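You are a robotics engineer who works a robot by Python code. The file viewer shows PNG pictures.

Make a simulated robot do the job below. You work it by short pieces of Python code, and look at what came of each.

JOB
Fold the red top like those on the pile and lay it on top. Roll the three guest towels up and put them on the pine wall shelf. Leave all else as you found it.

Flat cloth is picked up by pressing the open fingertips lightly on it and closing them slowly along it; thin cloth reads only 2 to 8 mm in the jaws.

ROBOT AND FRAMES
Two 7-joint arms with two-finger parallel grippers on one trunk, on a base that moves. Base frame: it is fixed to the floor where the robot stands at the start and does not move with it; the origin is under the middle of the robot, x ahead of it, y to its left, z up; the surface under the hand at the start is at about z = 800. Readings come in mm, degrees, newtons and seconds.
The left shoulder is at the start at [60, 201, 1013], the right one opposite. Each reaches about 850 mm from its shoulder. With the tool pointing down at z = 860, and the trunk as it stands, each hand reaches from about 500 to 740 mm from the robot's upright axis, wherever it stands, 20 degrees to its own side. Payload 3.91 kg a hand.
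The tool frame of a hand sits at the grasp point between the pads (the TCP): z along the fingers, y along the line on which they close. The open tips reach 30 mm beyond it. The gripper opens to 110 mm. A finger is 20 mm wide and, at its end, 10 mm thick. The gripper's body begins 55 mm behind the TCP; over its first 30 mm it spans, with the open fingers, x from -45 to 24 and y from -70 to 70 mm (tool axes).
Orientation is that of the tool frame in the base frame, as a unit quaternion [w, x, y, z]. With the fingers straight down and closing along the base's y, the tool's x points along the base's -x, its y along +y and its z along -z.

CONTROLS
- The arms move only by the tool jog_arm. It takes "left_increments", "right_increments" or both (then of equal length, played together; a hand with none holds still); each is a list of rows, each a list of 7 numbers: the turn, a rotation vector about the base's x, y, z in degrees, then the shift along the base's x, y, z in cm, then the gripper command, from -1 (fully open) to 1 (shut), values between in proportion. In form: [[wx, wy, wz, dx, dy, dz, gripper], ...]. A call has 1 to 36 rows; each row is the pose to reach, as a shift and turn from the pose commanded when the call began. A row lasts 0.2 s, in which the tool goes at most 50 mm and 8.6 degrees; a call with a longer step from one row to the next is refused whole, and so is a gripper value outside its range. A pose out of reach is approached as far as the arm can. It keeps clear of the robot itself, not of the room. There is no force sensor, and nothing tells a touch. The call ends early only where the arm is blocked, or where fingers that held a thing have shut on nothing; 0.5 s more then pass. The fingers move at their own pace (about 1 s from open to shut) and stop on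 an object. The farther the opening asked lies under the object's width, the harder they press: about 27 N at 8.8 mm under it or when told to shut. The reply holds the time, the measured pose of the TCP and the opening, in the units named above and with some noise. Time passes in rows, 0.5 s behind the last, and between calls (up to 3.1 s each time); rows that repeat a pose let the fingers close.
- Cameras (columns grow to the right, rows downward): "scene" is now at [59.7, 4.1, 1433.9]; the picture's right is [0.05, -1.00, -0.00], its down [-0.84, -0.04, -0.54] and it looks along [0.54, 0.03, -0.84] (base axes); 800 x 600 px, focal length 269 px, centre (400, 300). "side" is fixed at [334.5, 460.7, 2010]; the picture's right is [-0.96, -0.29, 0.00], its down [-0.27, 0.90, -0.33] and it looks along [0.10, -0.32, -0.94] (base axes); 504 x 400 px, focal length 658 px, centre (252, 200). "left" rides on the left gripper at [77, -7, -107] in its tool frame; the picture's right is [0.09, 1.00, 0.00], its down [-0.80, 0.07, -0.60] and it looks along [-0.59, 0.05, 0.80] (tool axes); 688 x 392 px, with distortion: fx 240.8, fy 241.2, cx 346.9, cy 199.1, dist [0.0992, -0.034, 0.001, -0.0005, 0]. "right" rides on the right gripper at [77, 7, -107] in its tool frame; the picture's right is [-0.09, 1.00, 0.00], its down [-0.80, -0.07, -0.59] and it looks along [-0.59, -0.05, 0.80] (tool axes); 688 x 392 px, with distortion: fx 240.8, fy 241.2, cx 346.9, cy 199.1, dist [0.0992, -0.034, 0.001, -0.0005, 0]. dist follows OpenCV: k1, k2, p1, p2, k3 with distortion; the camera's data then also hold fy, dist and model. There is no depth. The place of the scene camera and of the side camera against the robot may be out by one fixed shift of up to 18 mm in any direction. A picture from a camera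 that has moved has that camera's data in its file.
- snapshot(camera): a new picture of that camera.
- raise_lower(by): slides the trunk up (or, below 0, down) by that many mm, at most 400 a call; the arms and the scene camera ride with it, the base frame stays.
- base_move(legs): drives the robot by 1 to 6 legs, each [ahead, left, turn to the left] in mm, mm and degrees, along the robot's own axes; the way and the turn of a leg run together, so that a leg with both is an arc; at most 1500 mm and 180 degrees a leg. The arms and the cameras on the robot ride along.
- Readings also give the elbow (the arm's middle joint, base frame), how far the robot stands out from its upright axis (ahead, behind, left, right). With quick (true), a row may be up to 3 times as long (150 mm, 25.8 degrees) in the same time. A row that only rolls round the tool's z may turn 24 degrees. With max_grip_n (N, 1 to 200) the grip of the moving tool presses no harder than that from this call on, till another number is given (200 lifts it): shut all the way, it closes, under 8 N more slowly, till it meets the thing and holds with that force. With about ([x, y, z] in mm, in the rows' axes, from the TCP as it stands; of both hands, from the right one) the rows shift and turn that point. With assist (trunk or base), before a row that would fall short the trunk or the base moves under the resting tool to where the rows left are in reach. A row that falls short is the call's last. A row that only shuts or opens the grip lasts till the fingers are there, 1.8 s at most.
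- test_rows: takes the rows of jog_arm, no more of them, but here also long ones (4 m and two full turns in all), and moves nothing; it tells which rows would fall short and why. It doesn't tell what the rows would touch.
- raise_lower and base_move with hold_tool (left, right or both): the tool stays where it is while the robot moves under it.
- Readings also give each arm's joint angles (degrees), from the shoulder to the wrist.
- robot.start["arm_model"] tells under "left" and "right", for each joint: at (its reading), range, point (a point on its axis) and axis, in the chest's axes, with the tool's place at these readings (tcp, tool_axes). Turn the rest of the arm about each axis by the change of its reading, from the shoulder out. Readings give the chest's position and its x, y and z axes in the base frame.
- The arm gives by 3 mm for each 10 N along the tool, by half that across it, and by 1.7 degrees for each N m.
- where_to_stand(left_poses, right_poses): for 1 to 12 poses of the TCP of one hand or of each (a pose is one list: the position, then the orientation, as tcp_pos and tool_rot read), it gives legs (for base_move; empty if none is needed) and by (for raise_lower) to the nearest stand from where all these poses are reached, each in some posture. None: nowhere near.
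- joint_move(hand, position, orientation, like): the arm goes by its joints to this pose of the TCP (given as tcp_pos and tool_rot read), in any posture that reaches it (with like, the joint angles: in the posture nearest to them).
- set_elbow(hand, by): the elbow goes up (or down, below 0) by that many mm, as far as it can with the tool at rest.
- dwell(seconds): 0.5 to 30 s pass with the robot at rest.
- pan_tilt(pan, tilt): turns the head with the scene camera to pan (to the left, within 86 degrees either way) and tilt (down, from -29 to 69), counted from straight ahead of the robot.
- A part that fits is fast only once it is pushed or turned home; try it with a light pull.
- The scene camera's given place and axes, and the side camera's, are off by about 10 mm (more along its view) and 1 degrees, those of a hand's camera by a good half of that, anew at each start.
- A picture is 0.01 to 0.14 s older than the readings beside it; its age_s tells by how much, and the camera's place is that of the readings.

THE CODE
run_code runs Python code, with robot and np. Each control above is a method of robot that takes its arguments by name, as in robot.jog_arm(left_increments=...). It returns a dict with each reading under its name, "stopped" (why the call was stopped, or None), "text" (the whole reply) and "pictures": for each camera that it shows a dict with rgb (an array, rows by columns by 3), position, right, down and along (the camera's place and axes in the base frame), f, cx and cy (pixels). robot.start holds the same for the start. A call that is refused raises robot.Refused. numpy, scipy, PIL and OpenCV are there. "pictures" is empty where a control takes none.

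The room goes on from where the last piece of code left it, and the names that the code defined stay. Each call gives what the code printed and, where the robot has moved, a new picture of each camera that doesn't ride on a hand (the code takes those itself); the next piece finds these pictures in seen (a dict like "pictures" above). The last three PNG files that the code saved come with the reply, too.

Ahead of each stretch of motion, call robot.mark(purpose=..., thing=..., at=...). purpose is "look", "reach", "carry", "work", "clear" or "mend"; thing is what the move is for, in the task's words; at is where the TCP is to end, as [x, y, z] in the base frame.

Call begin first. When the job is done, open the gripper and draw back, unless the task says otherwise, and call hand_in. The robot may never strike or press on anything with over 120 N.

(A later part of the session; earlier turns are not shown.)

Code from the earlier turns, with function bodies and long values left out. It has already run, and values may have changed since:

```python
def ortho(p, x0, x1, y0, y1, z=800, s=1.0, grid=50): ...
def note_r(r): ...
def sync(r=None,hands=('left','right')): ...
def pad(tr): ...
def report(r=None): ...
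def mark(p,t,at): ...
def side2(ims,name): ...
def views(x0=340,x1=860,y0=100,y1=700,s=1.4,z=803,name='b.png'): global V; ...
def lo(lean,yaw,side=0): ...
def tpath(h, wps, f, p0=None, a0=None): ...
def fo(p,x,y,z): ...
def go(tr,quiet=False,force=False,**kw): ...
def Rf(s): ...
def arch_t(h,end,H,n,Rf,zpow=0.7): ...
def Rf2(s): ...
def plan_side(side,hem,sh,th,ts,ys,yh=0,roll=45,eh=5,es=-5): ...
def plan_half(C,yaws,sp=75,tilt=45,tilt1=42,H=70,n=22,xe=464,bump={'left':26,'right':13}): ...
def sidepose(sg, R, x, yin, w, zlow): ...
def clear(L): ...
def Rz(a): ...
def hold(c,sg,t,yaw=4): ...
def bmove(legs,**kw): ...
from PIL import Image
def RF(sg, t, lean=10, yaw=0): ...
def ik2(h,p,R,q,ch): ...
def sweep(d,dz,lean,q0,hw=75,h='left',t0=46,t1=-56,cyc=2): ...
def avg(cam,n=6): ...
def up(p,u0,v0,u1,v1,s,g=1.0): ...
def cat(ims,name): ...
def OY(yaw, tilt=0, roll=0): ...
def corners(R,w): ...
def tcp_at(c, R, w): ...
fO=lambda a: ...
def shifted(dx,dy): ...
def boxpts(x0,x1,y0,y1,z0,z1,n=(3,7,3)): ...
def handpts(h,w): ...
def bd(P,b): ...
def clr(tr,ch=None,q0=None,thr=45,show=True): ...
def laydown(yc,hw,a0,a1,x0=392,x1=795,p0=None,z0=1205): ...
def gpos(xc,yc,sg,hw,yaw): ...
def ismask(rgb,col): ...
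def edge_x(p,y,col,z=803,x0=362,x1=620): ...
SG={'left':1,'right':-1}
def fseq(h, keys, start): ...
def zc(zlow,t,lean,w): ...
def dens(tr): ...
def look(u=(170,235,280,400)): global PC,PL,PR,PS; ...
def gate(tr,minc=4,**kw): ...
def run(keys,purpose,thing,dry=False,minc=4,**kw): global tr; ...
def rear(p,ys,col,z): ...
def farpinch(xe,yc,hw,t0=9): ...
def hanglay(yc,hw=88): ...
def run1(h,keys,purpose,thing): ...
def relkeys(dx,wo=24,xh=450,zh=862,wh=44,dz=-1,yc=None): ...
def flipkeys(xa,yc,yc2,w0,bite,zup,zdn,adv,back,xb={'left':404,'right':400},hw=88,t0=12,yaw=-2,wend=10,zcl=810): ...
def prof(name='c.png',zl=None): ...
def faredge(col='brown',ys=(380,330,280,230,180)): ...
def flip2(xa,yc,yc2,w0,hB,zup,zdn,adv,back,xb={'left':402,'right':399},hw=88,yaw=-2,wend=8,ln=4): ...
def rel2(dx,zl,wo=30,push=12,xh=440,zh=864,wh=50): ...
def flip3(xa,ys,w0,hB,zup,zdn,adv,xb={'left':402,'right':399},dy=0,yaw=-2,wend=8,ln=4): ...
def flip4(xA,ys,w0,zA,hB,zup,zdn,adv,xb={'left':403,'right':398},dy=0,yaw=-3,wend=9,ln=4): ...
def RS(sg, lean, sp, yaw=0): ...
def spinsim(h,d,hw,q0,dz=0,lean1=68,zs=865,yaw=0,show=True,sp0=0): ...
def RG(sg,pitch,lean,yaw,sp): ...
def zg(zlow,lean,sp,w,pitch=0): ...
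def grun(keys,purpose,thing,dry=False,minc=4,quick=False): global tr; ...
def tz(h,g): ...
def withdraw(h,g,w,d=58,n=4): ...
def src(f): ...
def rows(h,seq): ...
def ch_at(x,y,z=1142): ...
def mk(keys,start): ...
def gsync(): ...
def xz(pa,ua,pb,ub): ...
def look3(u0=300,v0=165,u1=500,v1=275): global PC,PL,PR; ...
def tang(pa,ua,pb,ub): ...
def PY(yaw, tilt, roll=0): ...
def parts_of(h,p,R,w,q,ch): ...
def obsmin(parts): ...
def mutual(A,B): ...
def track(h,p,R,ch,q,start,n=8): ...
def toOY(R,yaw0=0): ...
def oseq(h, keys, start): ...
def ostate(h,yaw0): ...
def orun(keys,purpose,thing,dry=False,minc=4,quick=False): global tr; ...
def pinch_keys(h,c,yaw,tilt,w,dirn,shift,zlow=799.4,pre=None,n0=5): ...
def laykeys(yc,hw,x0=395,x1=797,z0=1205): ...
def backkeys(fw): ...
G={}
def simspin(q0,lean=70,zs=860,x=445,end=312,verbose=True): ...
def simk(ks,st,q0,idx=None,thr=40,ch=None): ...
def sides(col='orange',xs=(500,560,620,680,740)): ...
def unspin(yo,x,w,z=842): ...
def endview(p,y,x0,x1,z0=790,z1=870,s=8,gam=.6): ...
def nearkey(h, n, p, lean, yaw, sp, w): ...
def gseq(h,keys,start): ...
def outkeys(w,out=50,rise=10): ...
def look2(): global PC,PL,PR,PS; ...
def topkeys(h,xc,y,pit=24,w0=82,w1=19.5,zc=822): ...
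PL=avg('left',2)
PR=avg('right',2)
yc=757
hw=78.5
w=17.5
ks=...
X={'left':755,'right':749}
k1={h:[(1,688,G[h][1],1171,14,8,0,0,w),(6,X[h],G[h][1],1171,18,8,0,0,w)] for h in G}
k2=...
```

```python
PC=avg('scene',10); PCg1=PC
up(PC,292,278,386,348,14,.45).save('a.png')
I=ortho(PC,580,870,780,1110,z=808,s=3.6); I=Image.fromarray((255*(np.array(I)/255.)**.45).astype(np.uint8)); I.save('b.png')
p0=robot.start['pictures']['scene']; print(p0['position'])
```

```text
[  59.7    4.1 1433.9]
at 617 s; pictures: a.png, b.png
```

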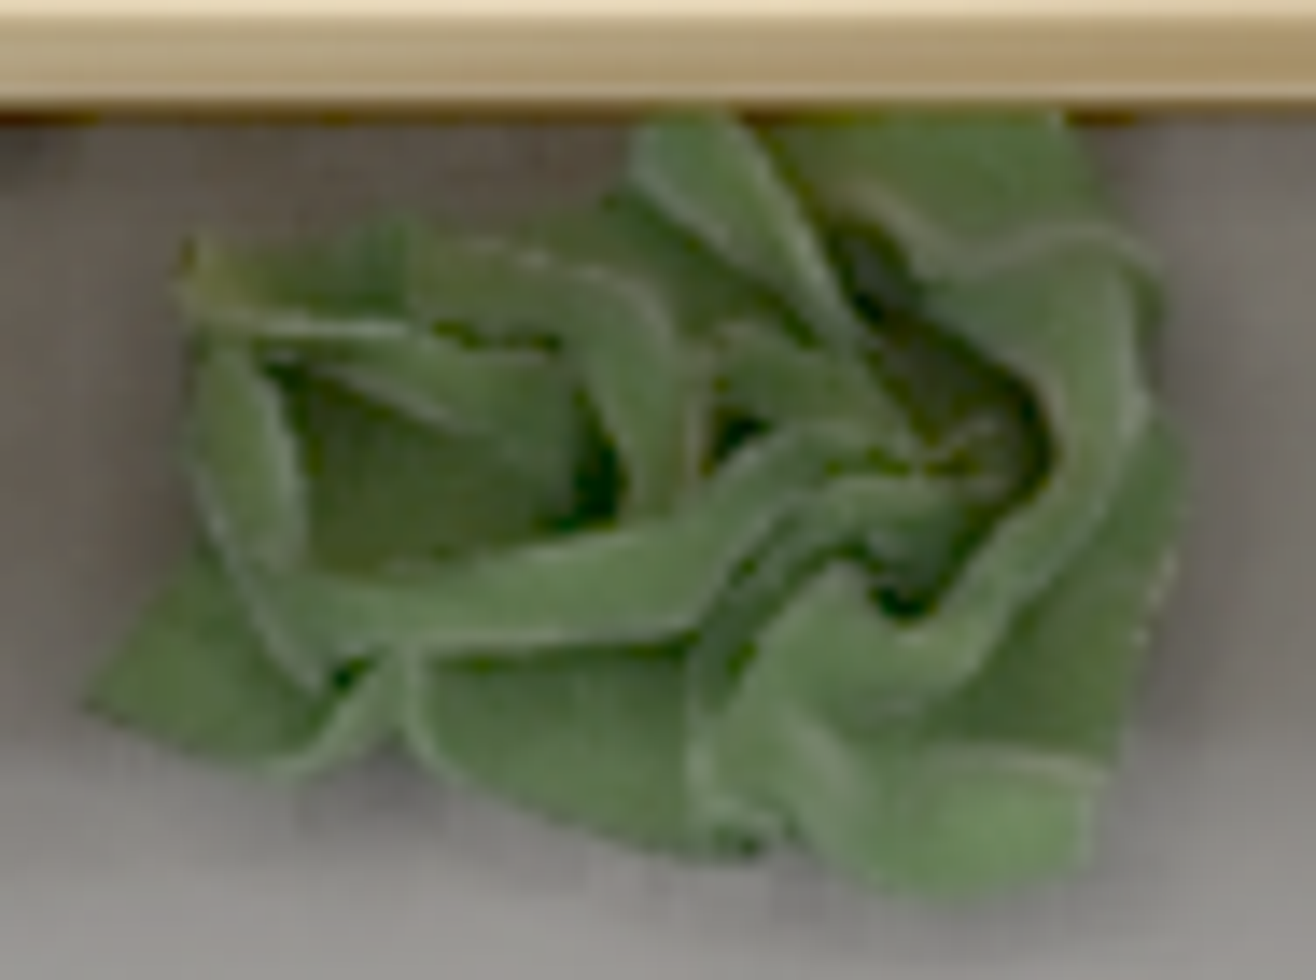

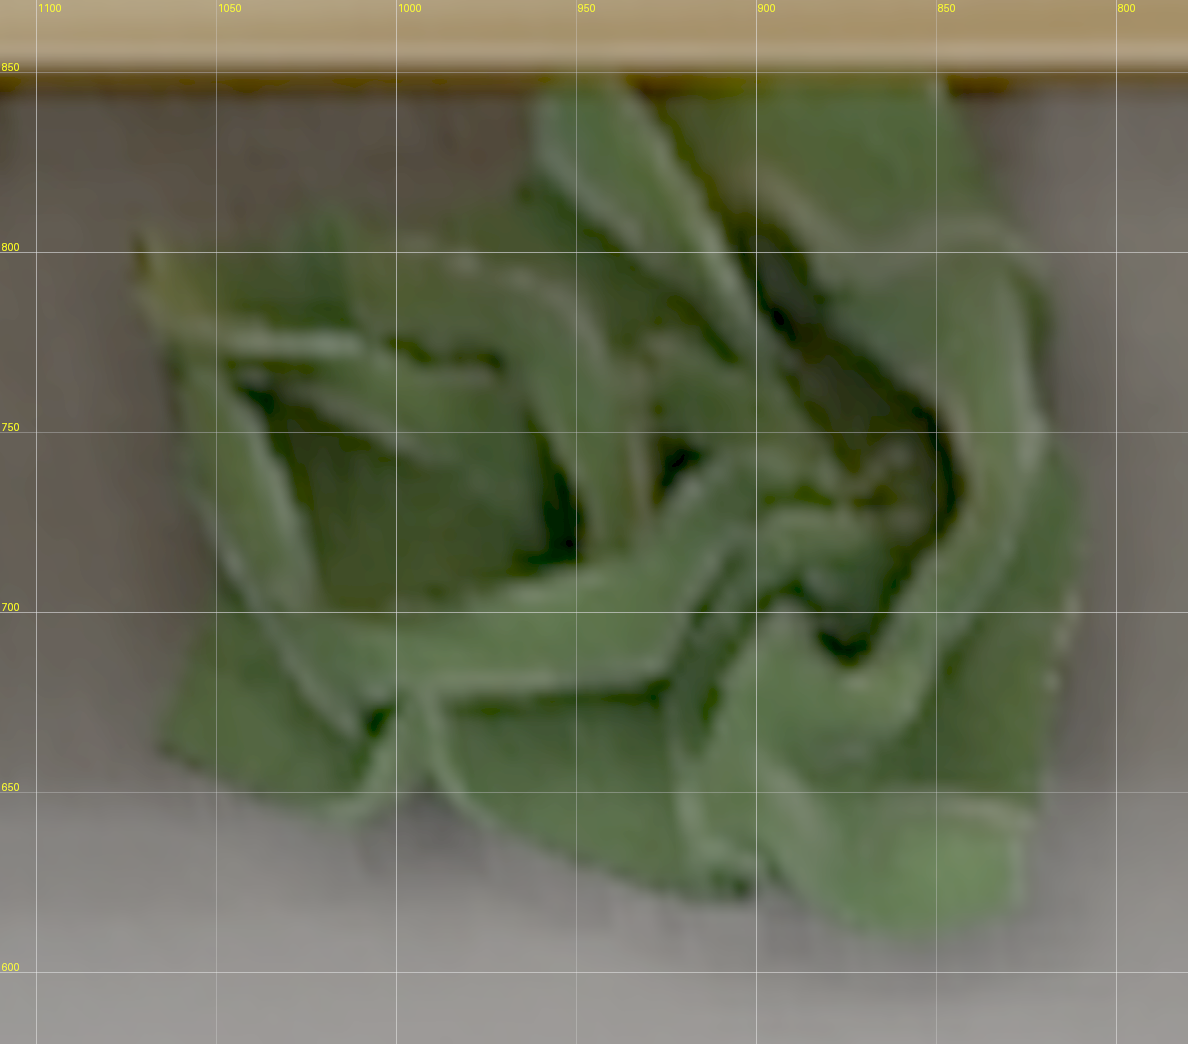

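```python
st={'left':ostate('left',-90),'right':ostate('right',90)}
for h in st: st[h][0]-=82
aR=toOY(PY(-10,32),-10)
ko={'left':[(3,510,850,1240,-80,30,-8,50),(10,455,925,1030,-25,25,-4,34)],
    'right':[(3,505,665,1240,70,30,8,50),(10,500,760,1005,aR[0],aR[1]+2,aR[2]+6,34)]}
t={h:oseq(h,ko[h],st[h])[0] for h in ko}
q=clr(dens(pad(t)) if False else pad(t),ch=ch_at(25,714),thr=60)
st2={h:[ko[h][-1][1],ko[h][-1][2],ko[h][-1][3]-130,*ko[h][-1][4:]] for h in ko}
kp={'right':pinch_keys('right',[632,832],-10,32,34,[.174,.985],6,n0=5)+[(3,600,830,812,*aR,0),(8,400,800,822,0,14,2,0)],'left':[(26,*st2['left'])]}
t={h:oseq(h,kp[h],st2[h])[0] for h in kp}
q=clr(pad(t),ch=ch_at(25,714,1012),q0=q,thr=60)
```

```text
left 13 rows {'lwall': (35, 'elbow', 12)} err 0.0 lim (25, 12, 4) min|q6| 26 q [ 18.  11.  22. 127. -50.  26.  15.]
right 13 rows {'shelf': (57, 'fing', 9)} err 0.0 lim (43, 11, 4) min|q6| 30 q [-50.  44. -12. 108. -66.  30. 104.]
mutual (24, 'body', 'body', 12)
right 26 rows {'shelf': (52, 'wrist', 3), 'table': (55, 'cam', 14)} err 0.0 lim (44, 25, 4) min|q6| 34 q [-42.  48.   6. 108. -48.  37.  86.]
left 26 rows {'lwall': (35, 'elbow', 25)} err 0.0 lim (25, 0, 4) min|q6| 26 q [ 18.  11.  22. 127. -50.  26.  15.]
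mutual (-39, 'body', 'wrist', 21)
at 617 s; pictures: none, as the robot has not moved
```

```python
ko={'left':[(4,540,850,1275,-80,36,-8,50),(9,490,870,1340,-40,52,-8,34)],
    'right':[(3,505,665,1240,70,30,8,50),(10,510,790,1000,aR[0],aR[1]+2,aR[2]+4,34)]}
t={h:oseq(h,ko[h],st[h])[0] for h in ko}
q=clr(pad(t),ch=ch_at(25,714),thr=60)
st2={h:[ko[h][-1][1],ko[h][-1][2],ko[h][-1][3]-130,*ko[h][-1][4:]] for h in ko}
kp={'right':pinch_keys('right',[632,832],-10,32,34,[.174,.985],6,n0=5)+[(3,600,830,812,*aR,0),(8,420,780,822,0,14,2,0)],'left':[(26,*st2['left'])]}
t={h:oseq(h,kp[h],st2[h])[0] for h in kp}
q=clr(pad(t),ch=ch_at(25,714,1012),q0=q,thr=60)
```

```text
left 13 rows {'lwall': (42, 'elbow', 1)} err 0.0 lim (50, 12, 4) min|q6| 43 q [ 16. -12.  37. 102. -23.  43. -19.]
right 13 rows {'shelf': (51, 'fing', 9)} err 0.0 lim (47, 10, 4) min|q6| 34 q [-52.  49. -11. 101. -61.  34. 101.]
mutual (42, 'body', 'wrist', 9)
right 26 rows {'shelf': (52, 'wrist', 3), 'table': (55, 'cam', 14)} err 0.0 lim (44, 25, 4) min|q6| 36 q [-39.  47.   4. 108. -48.  36.  81.]
left 26 rows {} err 0.0 lim (50, 25, 4) min|q6| 43 q [ 16. -12.  37. 102. -23.  43. -19.]
mutual (74, 'body', 'fore', 0)
at 617 s; pictures: none, as the robot has not moved
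```

```python
mark('reach','green towel: near corner',[617,835,830])
bmove([[-82,0,0]])
O={'left':ostate('left',-90),'right':ostate('right',90)}
orun(ko,'reach','green towel: near corner',minc=20)
r=note_r(robot.raise_lower(by=-130)); sync(); report()
O={'left':ostate('left',-40),'right':ostate('right',-10)}
PL=avg('left',3); PR=avg('right',4); PC=avg('scene',3)
cat([up(PL,150,0,600,260,2,.6),up(PR,230,60,530,250,3,.5)],'a.png')
I=[ortho(p,560,870,760,1110,z=804,s=2.6,grid=25) for p in (PL,PR)]; I=[Image.fromarray((255*(np.array(i)/255.)**.6).astype(np.uint8)) for i in I]; side2(I,'b.png')
```

```text
left [614.3, 838.4, 1269.9] off [0. 0. 0.] rot 0.0 w 66.1 q [  5.  29.  39.  72. -44.  66. -59.] elb [247.0, 1030.0, 1415.0]
right [607.9, 673.1, 1270.3] off [0. 0. 0.] rot 0.0 w 66.9 q [-18.  31.  17.  69. -36.  64. -54.] elb [249.0, 466.0, 1433.0]
t 618.2 stopped None chest [24.4, 715.5, 1142.4]
[22.5, 715.7, 0.0] [640.0, 290.0, 400.0, 330.0]
left 16 rows {} err 0.0 lim (50, 15, 4) min|q6| 43 q [ 16. -12.  38. 102. -24.  43. -18.]
right 16 rows {} err 0.0 lim (47, 11, 4) min|q6| 34 q [-52.  49. -11. 101. -61.  34. 101.]
mutual (42, 'body', 'wrist', 10)
left [467.0, 874.4, 1358.0] off [ 0.4  0.2 -0.3] rot 0.2 w 33.1 q [ 15. -12.  37. 102. -24.  43. -18.] elb [15.0, 1013.0, 1459.0]
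right [493.8, 791.4, 1024.7] off [ 0.4  0.7 -0.3] rot 0.3 w 33.8 q [-51.  49. -10. 101. -61.  34. 101.] elb [242.0, 625.0, 1419.0]
t 622.5 stopped None chest [23.9, 716.1, 1142.4]
left [467.1, 873.9, 1229.4] off [0. 0. 0.] rot 0.0 w 33.1 q [ 17. -12.  39. 102. -24.  43. -18.] elb [14.0, 1010.0, 1330.0]
right [493.7, 790.7, 895.4] off [0. 0. 0.] rot 0.0 w 33.8 q [-51.  49. -10. 101. -62.  35. 101.] elb [243.0, 623.0, 1289.0]
t 624.6 stopped None chest [23.7, 716.0, 1012.2]
at 625 s; pictures: scene, side, a.png, b.png
```

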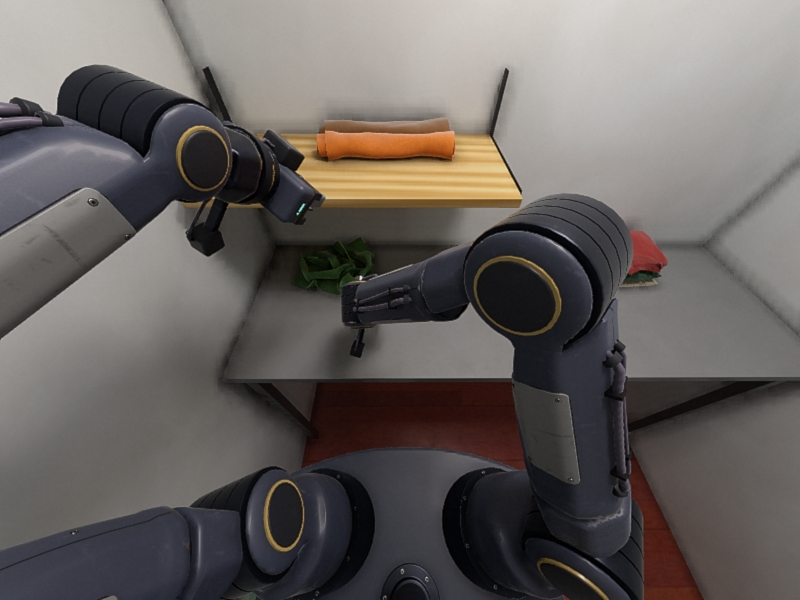

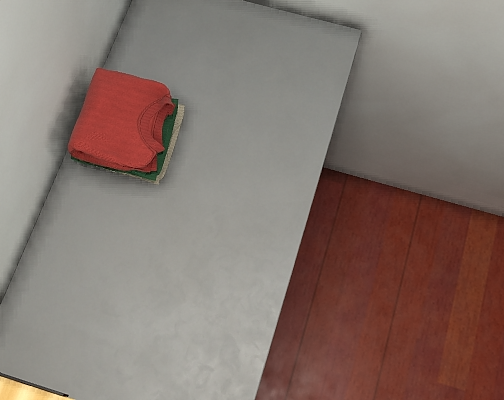

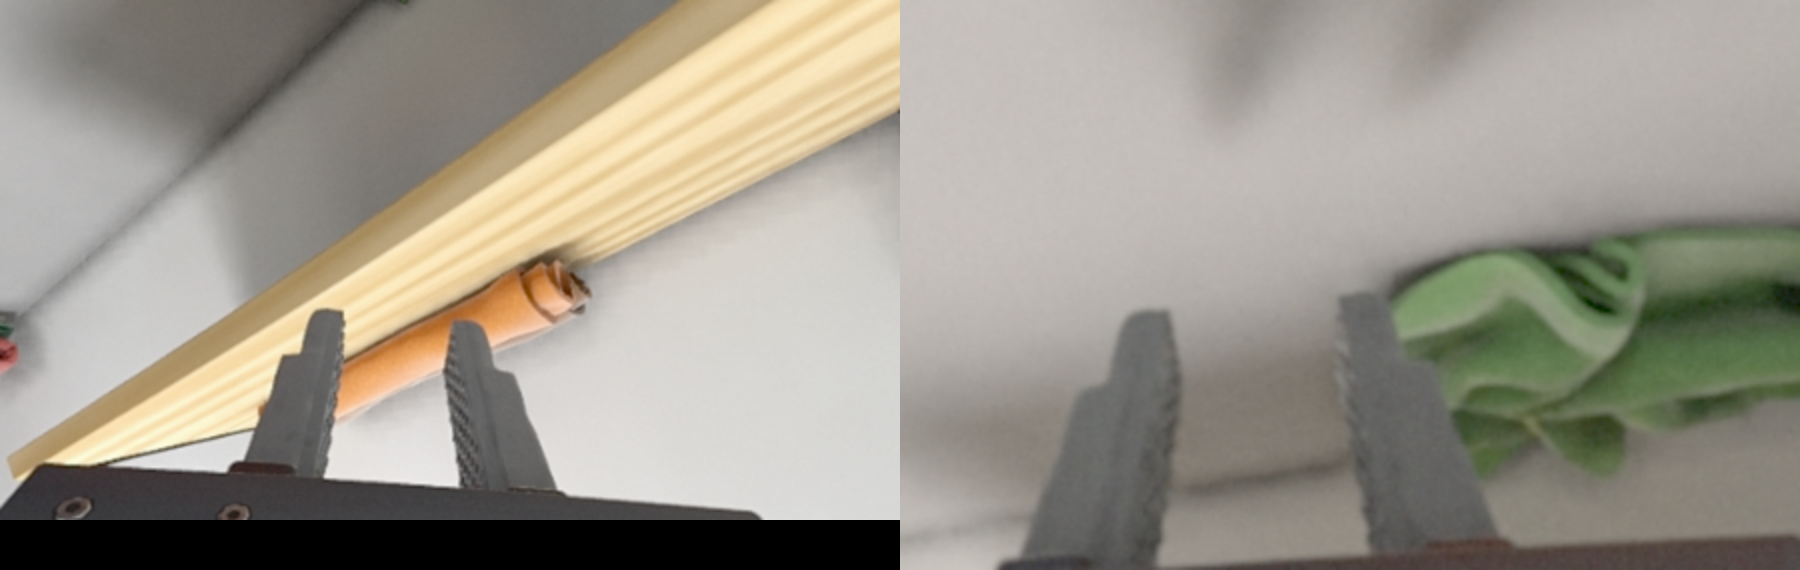

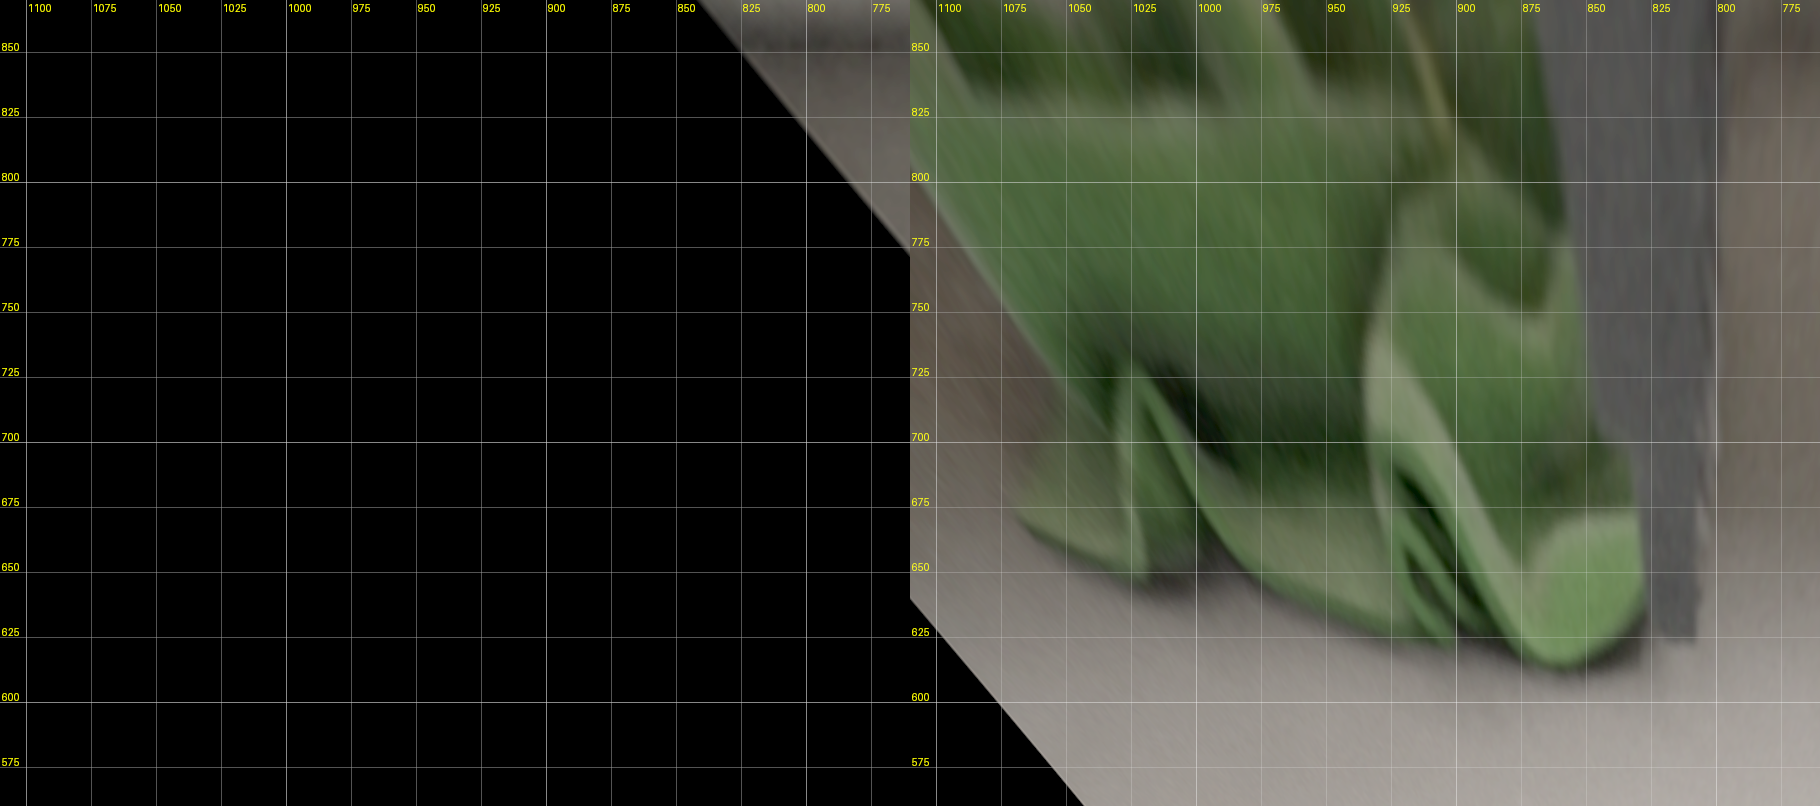

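```python
aR=toOY(PY(-10,32),-10)
kp={'right':pinch_keys('right',[631,829],-10,32,36,[.174,.985],6,n0=5)}
orun(kp,'reach','green towel: near corner',minc=15)
PR=avg('right',3); PC=avg('scene',3)
cat([up(PR,220,30,520,260,3,.55),up(PC,280,225,400,320,7,.55)],'a.png')
```

```text
right 15 rows {} err 0.0 lim (46, 14, 2) min|q6| 38 q [-39.  72.  -4.  65. -54.  44.  83.]
left [466.2, 873.9, 1228.6] off [-0.9  0.  -0.8] rot 0.0 w 33.1 q [ 17. -12.  39. 102. -24.  43. -18.] elb [14.0, 1010.0, 1330.0]
right [616.5, 838.4, 833.1] off [0.1 0.7 3.5] rot 0.8 w 3.8 q [-40.  72.  -6.  66. -53.  43.  83.] elb [328.0, 671.0, 1183.0]
t 628.1 stopped None chest [23.3, 716.0, 1012.3]
at 628 s; pictures: scene, side, a.png
```

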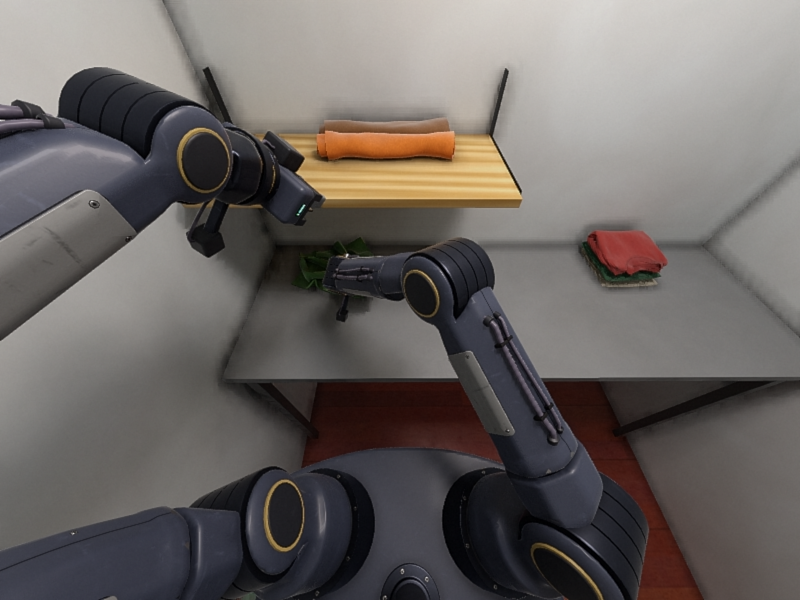

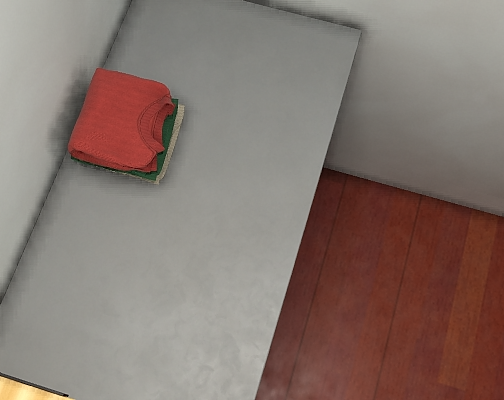

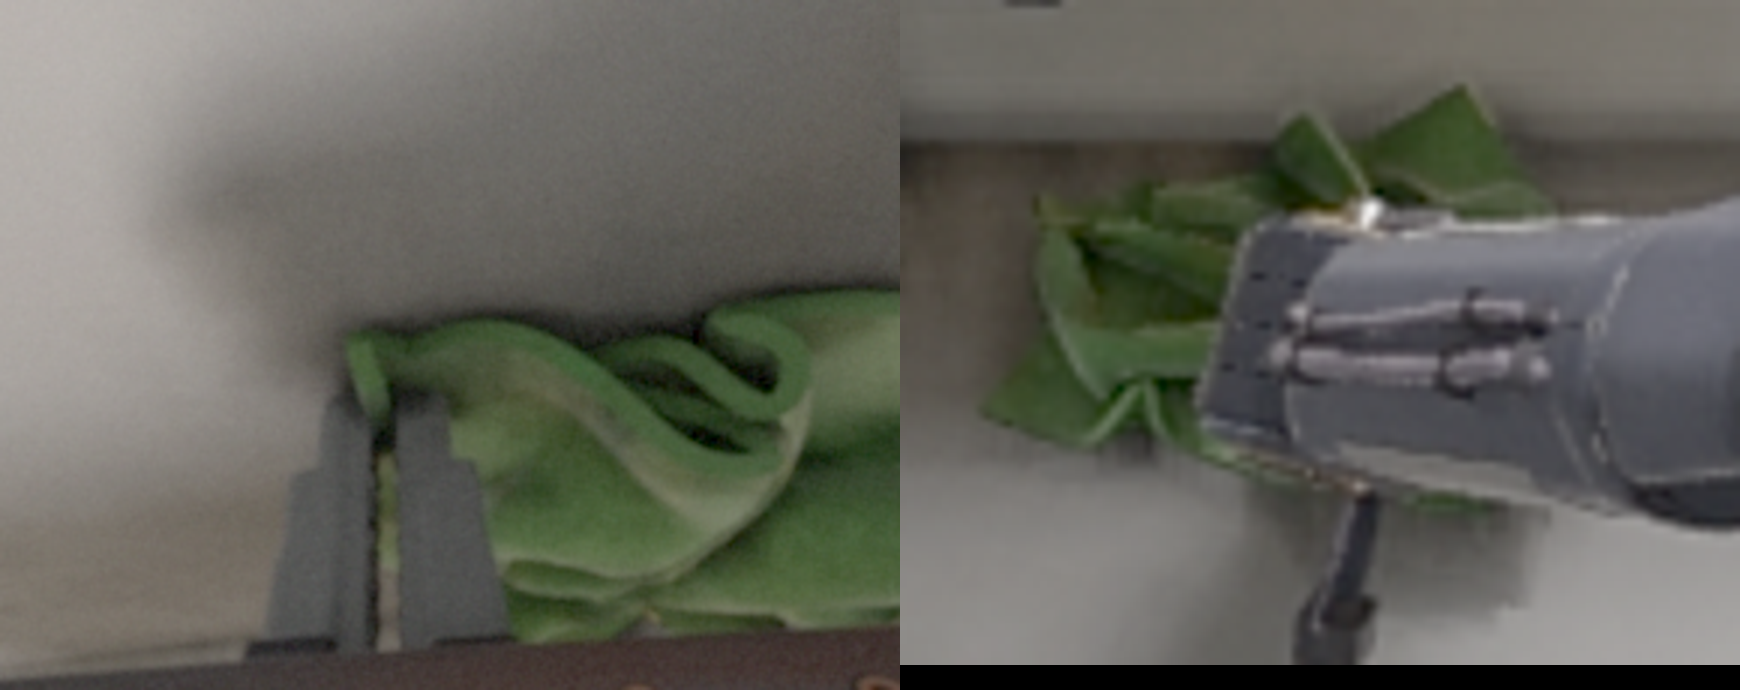

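```python
kd={'right':[(2,612,832,812,*aR,0),(6,450,800,818,-4,18,-2,0),(4,405,690,820,6,12,4,0)]}
orun(kd,'carry','green towel: draw it out from under the shelf',minc=15)
PC=avg('scene',6); PR=avg('right',2)
up(PC,270,225,450,390,6,.55).save('a.png')
I=ortho(PC,350,870,600,1120,z=806,s=2.2); I=Image.fromarray((255*(np.array(I)/255.)**.55).astype(np.uint8)); I.save('b.png')
```

```text
right 12 rows {} err 0.0 lim (31, 11, 4) min|q6| 29 q [-27.  37.   4. 121. -51.  29.  68.]
left [466.9, 873.2, 1228.6] off [-0.2 -0.7 -0.8] rot 0.2 w 33.1 q [ 17. -12.  39. 102. -24.  43. -18.] elb [14.0, 1010.0, 1330.0]
right [398.3, 687.6, 848.9] off [-0.5 -0.3 -0.4] rot 0.3 w 2.7 q [-28.  37.   4. 122. -52.  29.  70.] elb [262.0, 510.0, 1299.0]
t 630.9 stopped None chest [23.7, 715.4, 1012.1]
at 631 s; pictures: scene, side, a.png, b.png
```

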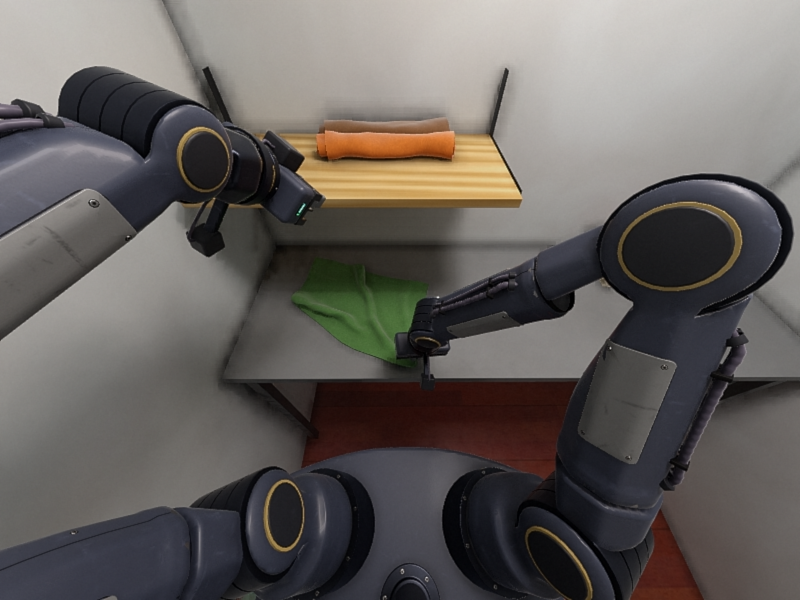

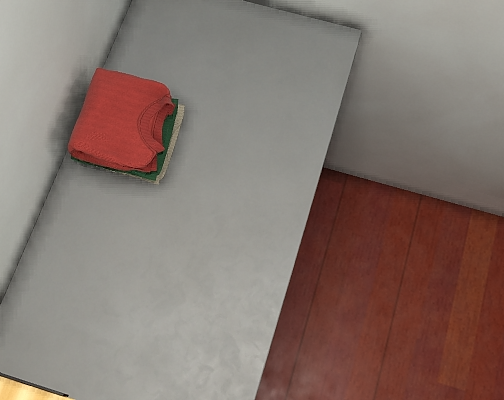

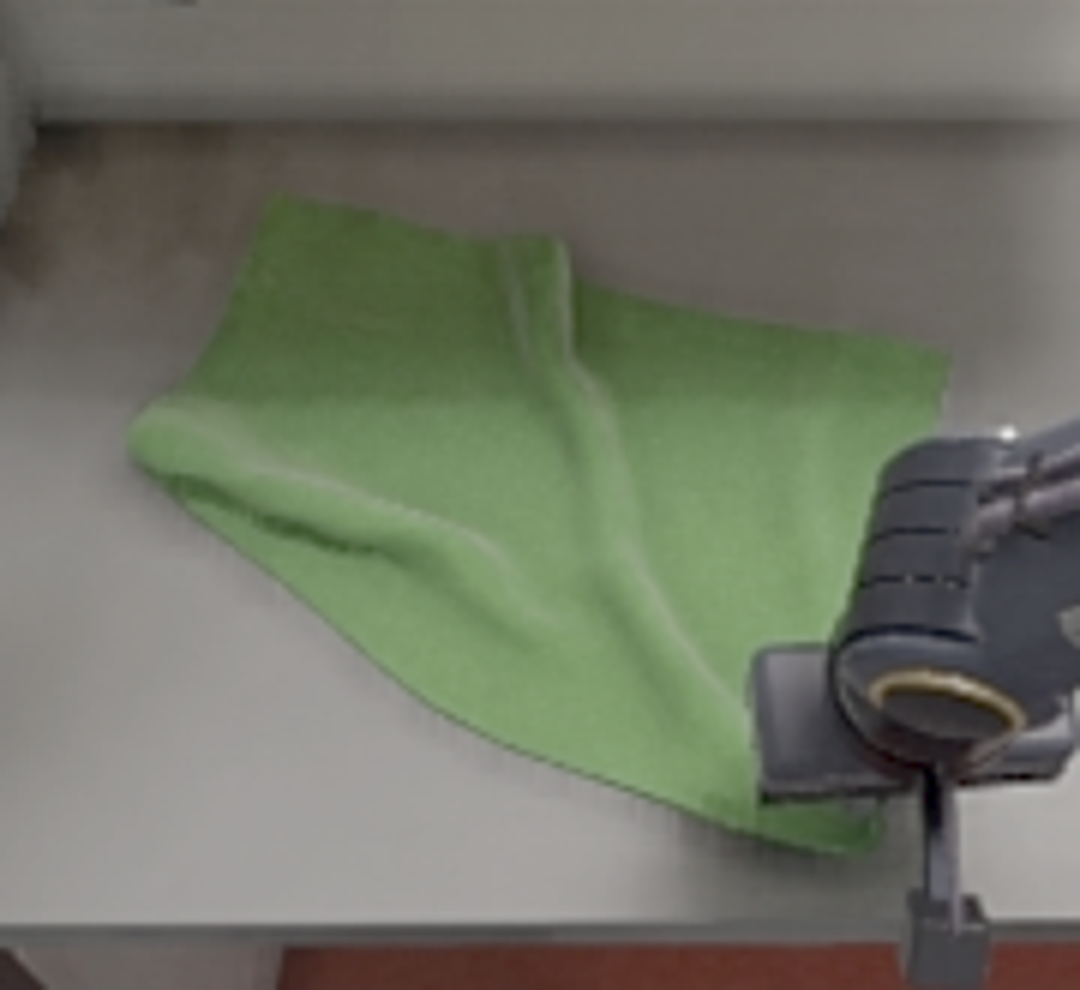

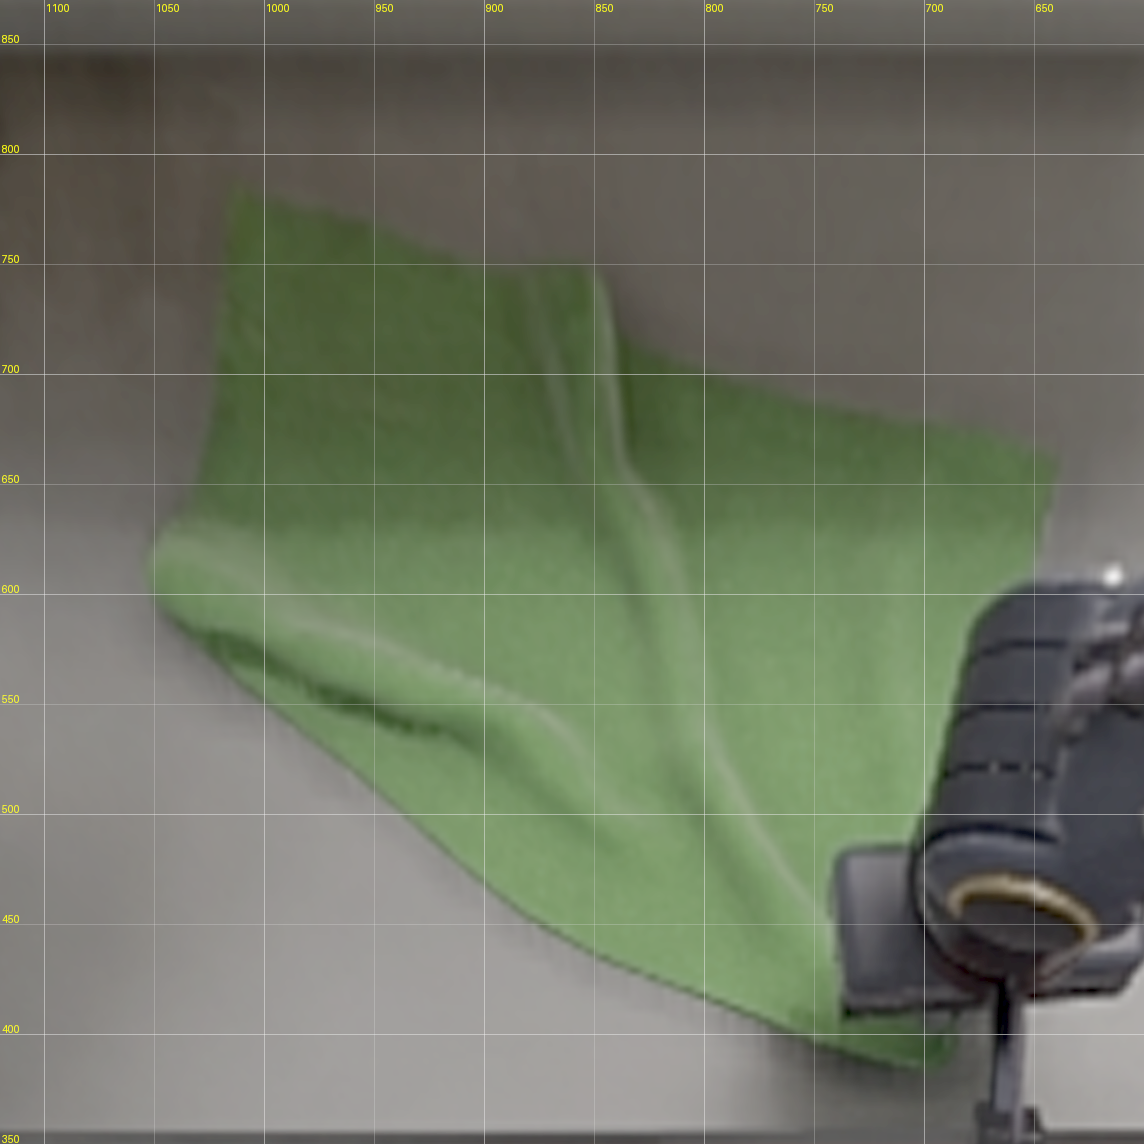

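```python
mark('carry','green towel: to the free part of the table',[398,275,849]); bmove([[0,-414,0]])
O={'left':ostate('left',-40),'right':ostate('right',6)}
views(340,860,100,720,1.4,805,'a.png')
```

```text
left [466.6, 467.5, 1228.4] off [0. 0. 0.] rot 0.0 w 33.1 q [ 17. -12.  39. 102. -24.  43. -18.] elb [13.0, 601.0, 1330.0]
right [398.9, 281.1, 848.7] off [0. 0. 0.] rot 0.0 w 2.7 q [-27.  37.   4. 122. -52.  28.  69.] elb [264.0, 101.0, 1298.0]
t 633.6 stopped None chest [24.2, 307.6, 1012.1]
[21.2, 305.6, 0.0] [480.0, 290.0, 360.0, 290.0]
at 634 s; pictures: scene, side, a.png
```

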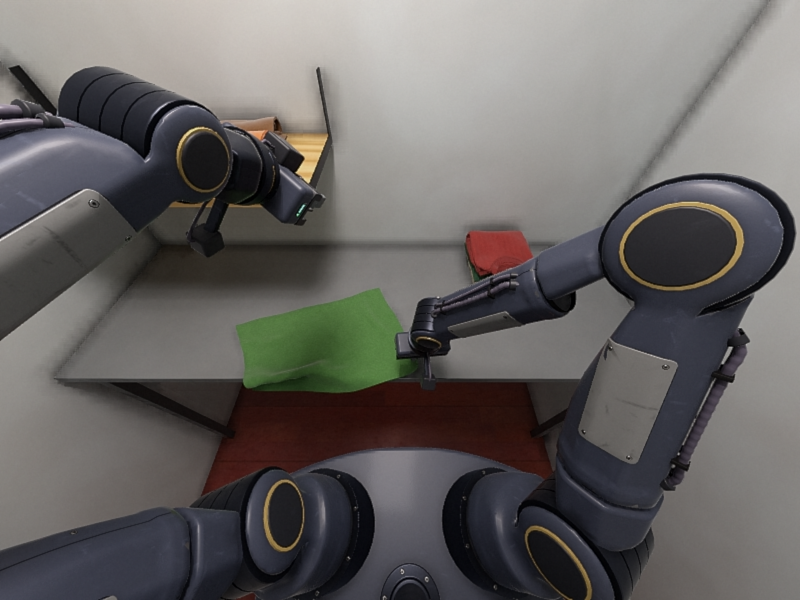

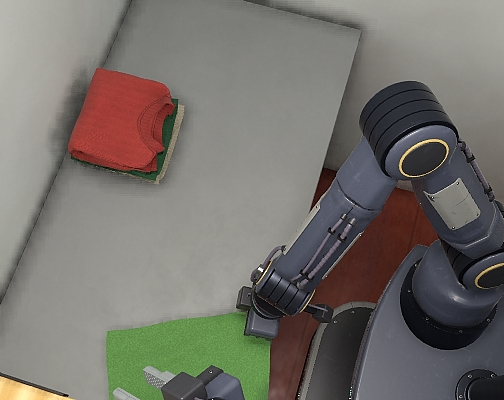

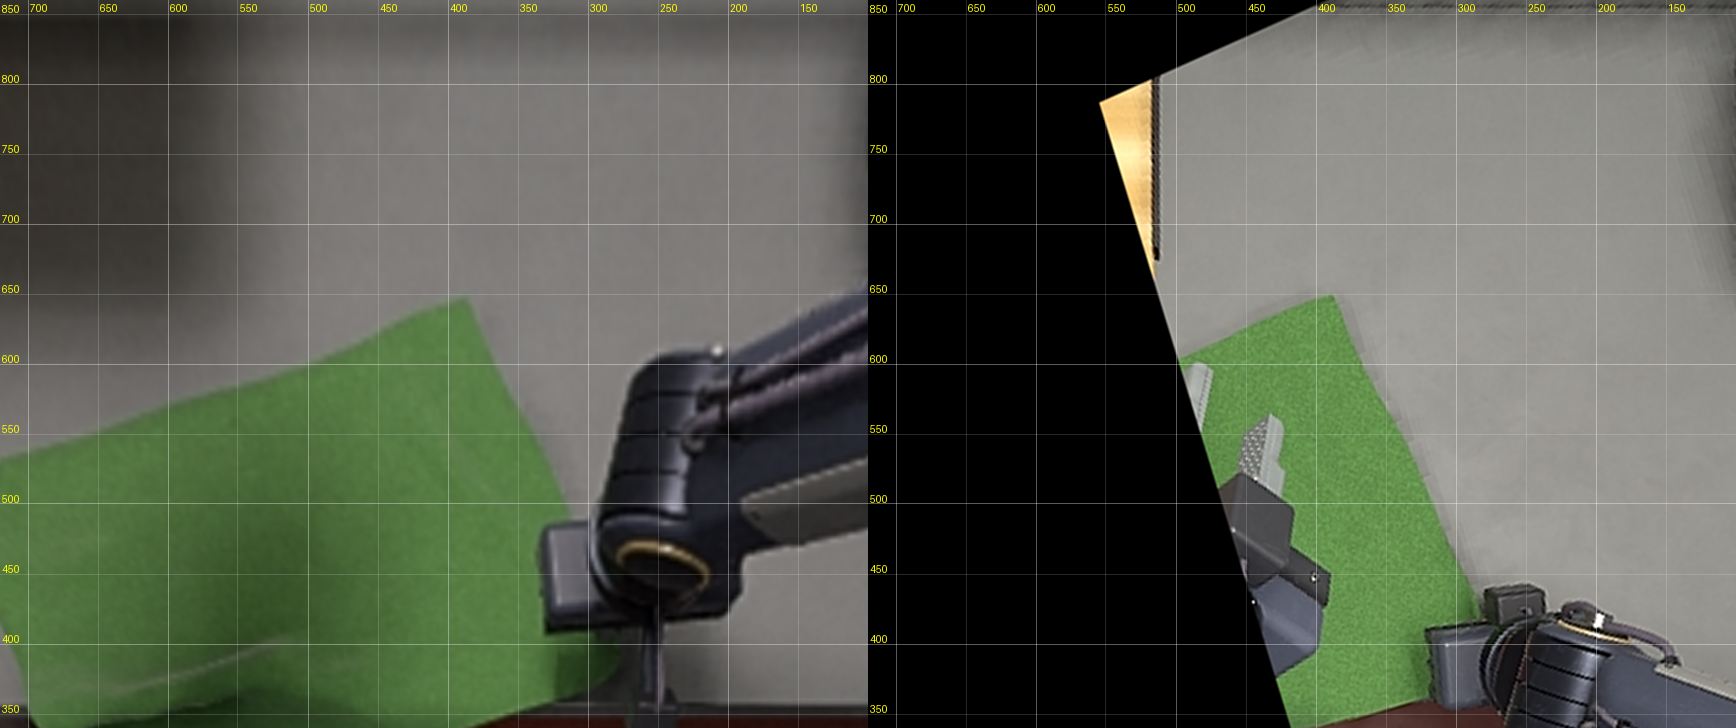

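```python
for tilt in (0,-8,-16,-24):
    a=toOY(PY(-90,tilt),-90)
    kp={'left':pinch_keys('left',[630,397],-90,tilt,34,[-1,0],6,pre=[(7,470,400,1020,-70,26,4,34),(6,600,385,880,-90,8,a[2],34)],n0=2),'right':[(25,*O['right'])]}
    t={h:oseq(h,kp[h],O[h])[0] for h in kp}; print(tilt,a.round()); clr(t,thr=70)
```

```text
0 [-90.   0.   0.]
left 25 rows {'shelf': (0, 'fore', 13), 'brk1a': (37, 'fore', 13)} err 0.0 lim (38, 14, 6) min|q6| 46 q [  7.  68.  40.  63. -60.  75. -50.]
right 25 rows {} err 0.0 lim (30, 0, 4) min|q6| 28 q [-27.  37.   4. 122. -51.  28.  69.]
mutual (9, 'body', 'wrist', 7)
-8 [-90.  -0.   8.]
left 25 rows {'shelf': (18, 'fore', 14), 'brk1a': (51, 'fore', 13)} err 0.0 lim (33, 14, 6) min|q6| 46 q [  2.  69.  37.  61. -63.  79. -48.]
right 25 rows {} err 0.0 lim (30, 0, 4) min|q6| 28 q [-27.  37.   4. 122. -51.  28.  69.]
mutual (7, 'body', 'wrist', 7)
-16 [-90.  -0.  16.]
left 25 rows {'shelf': (36, 'fore', 14), 'brk1a': (69, 'fore', 14)} err 0.0 lim (29, 14, 6) min|q6| 45 q [ -3.  71.  33.  57. -66.  84. -46.]
right 25 rows {} err 0.0 lim (30, 0, 4) min|q6| 28 q [-27.  37.   4. 122. -51.  28.  69.]
mutual (5, 'body', 'wrist', 7)
-24 [-90.  -0.  24.]
left 25 rows {'shelf': (57, 'fore', 14), 'table': (62, 'body', 17)} err 0.0 lim (24, 14, 6) min|q6| 45 q [ -8.  74.  30.  54. -68.  89. -45.]
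right 25 rows {} err 0.0 lim (30, 0, 4) min|q6| 28 q [-27.  37.   4. 122. -51.  28.  69.]
mutual (3, 'body', 'wrist', 8)
at 634 s; pictures: none, as the robot has not moved
```

```python
pre=[(7,478,486,975,-52,24,2,34),(6,598,400,868,-88,6,17,34)]
kp={'left':pinch_keys('left',[630,397],-90,-18,34,[-1,0],6,pre=pre,n0=2),'right':[(25,*O['right'])]}
t={h:oseq(h,kp[h],O[h])[0] for h in kp}; gate(t,20)
orun({'left':pre},'reach','green towel: second corner',minc=20)
PL=avg('left',3)
I=ortho(PL,560,700,340,480,z=804,s=6,grid=20); I=Image.fromarray((255*(np.array(I)/255.)**.6).astype(np.uint8))
cat([up(PL,200,0,520,260,3,.6),I],'a.png')
```

```text
left 25 rows {} err 0.0 lim (29, 14, 6) min|q6| 42 q [ -6.  71.  28.  56. -63.  83. -46.]
right 25 rows {} err 0.0 lim (30, 0, 4) min|q6| 28 q [-27.  37.   4. 122. -51.  28.  69.]
mutual (49, 'body', 'plug', 10)
left 15 rows {} err 0.0 lim (34, 14, 6) min|q6| 42 q [ -6.  58.  30.  71. -62.  81. -37.]
left [595.4, 391.4, 896.8] off [0.4 0.2 0.3] rot 0.1 w 33.1 q [ -5.  58.  31.  72. -63.  81. -37.] elb [368.0, 547.0, 1188.0]
right [399.0, 280.1, 848.7] off [ 0.1 -1.   0. ] rot 0.0 w 2.7 q [-27.  37.   4. 122. -52.  28.  70.] elb [263.0, 100.0, 1299.0]
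t 637.8 stopped None chest [25.3, 306.6, 1012.0]
at 638 s; pictures: scene, side, a.png
```

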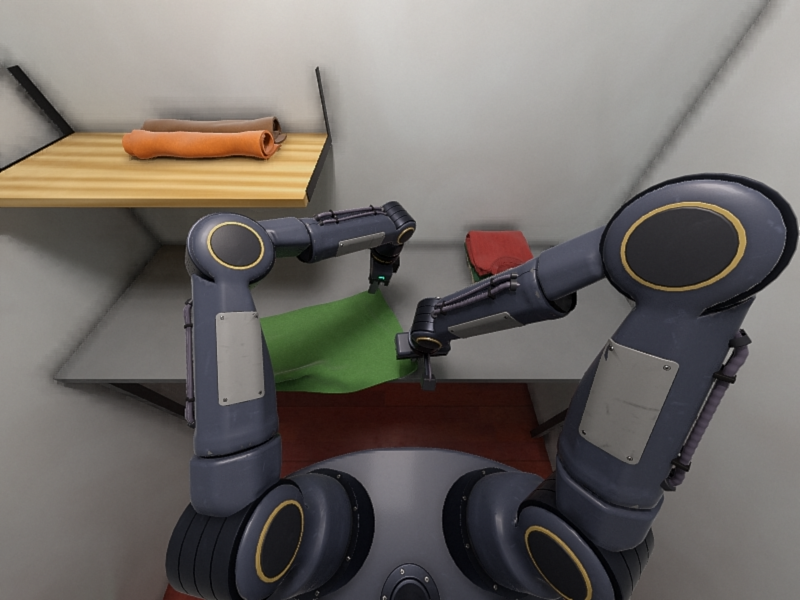

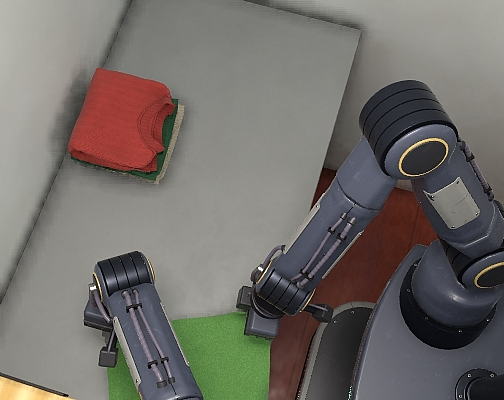

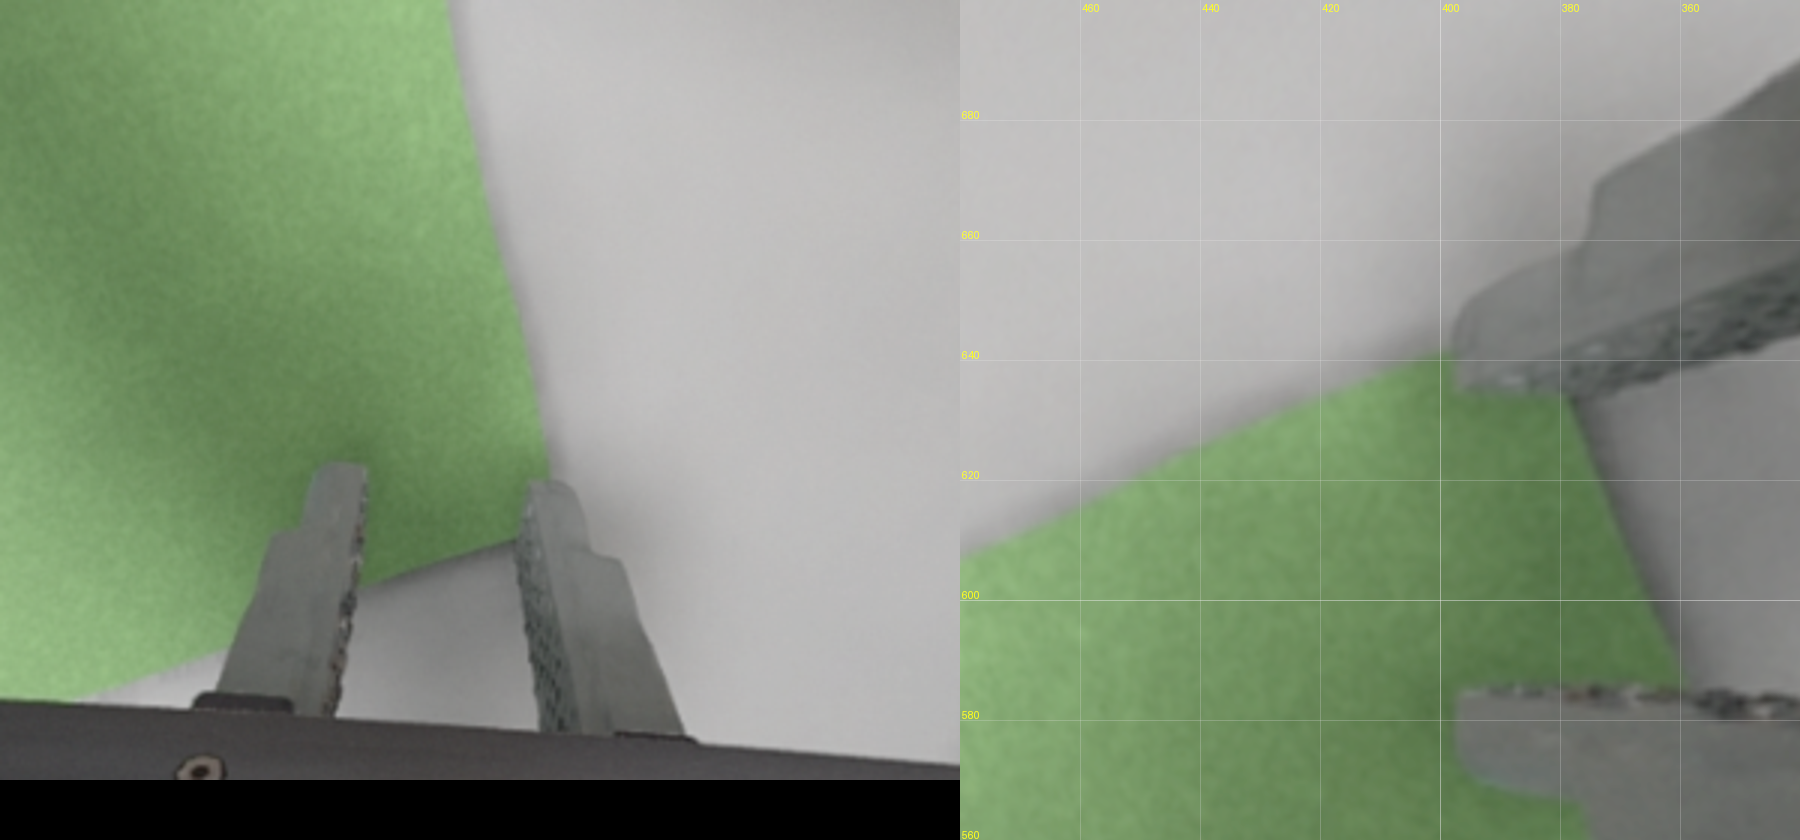

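```python
kp={'left':pinch_keys('left',[631.5,400],-84,-17,34,[-.995,-.105],6,n0=3)}
orun(kp,'reach','green towel: second corner',minc=20)
PL=avg('left',2); cat([up(PL,220,30,470,260,3,.6)],'a.png')
```

```text
left 13 rows {} err 0.0 lim (28, 2, 6) min|q6| 84 q [ -5.  72.  29.  55. -62.  85. -42.]
left [627.6, 390.4, 834.1] off [ 1.2 -0.2  3.4] rot 0.2 w 4.9 q [ -5.  71.  30.  55. -62.  85. -42.] elb [401.0, 520.0, 1124.0]
right [399.0, 280.0, 848.7] off [ 0.1 -1.1  0. ] rot 0.1 w 2.7 q [-27.  37.   4. 122. -52.  28.  70.] elb [263.0, 100.0, 1299.0]
t 641.3 stopped None chest [25.3, 306.5, 1011.9]
at 641 s; pictures: scene, side, a.png
```

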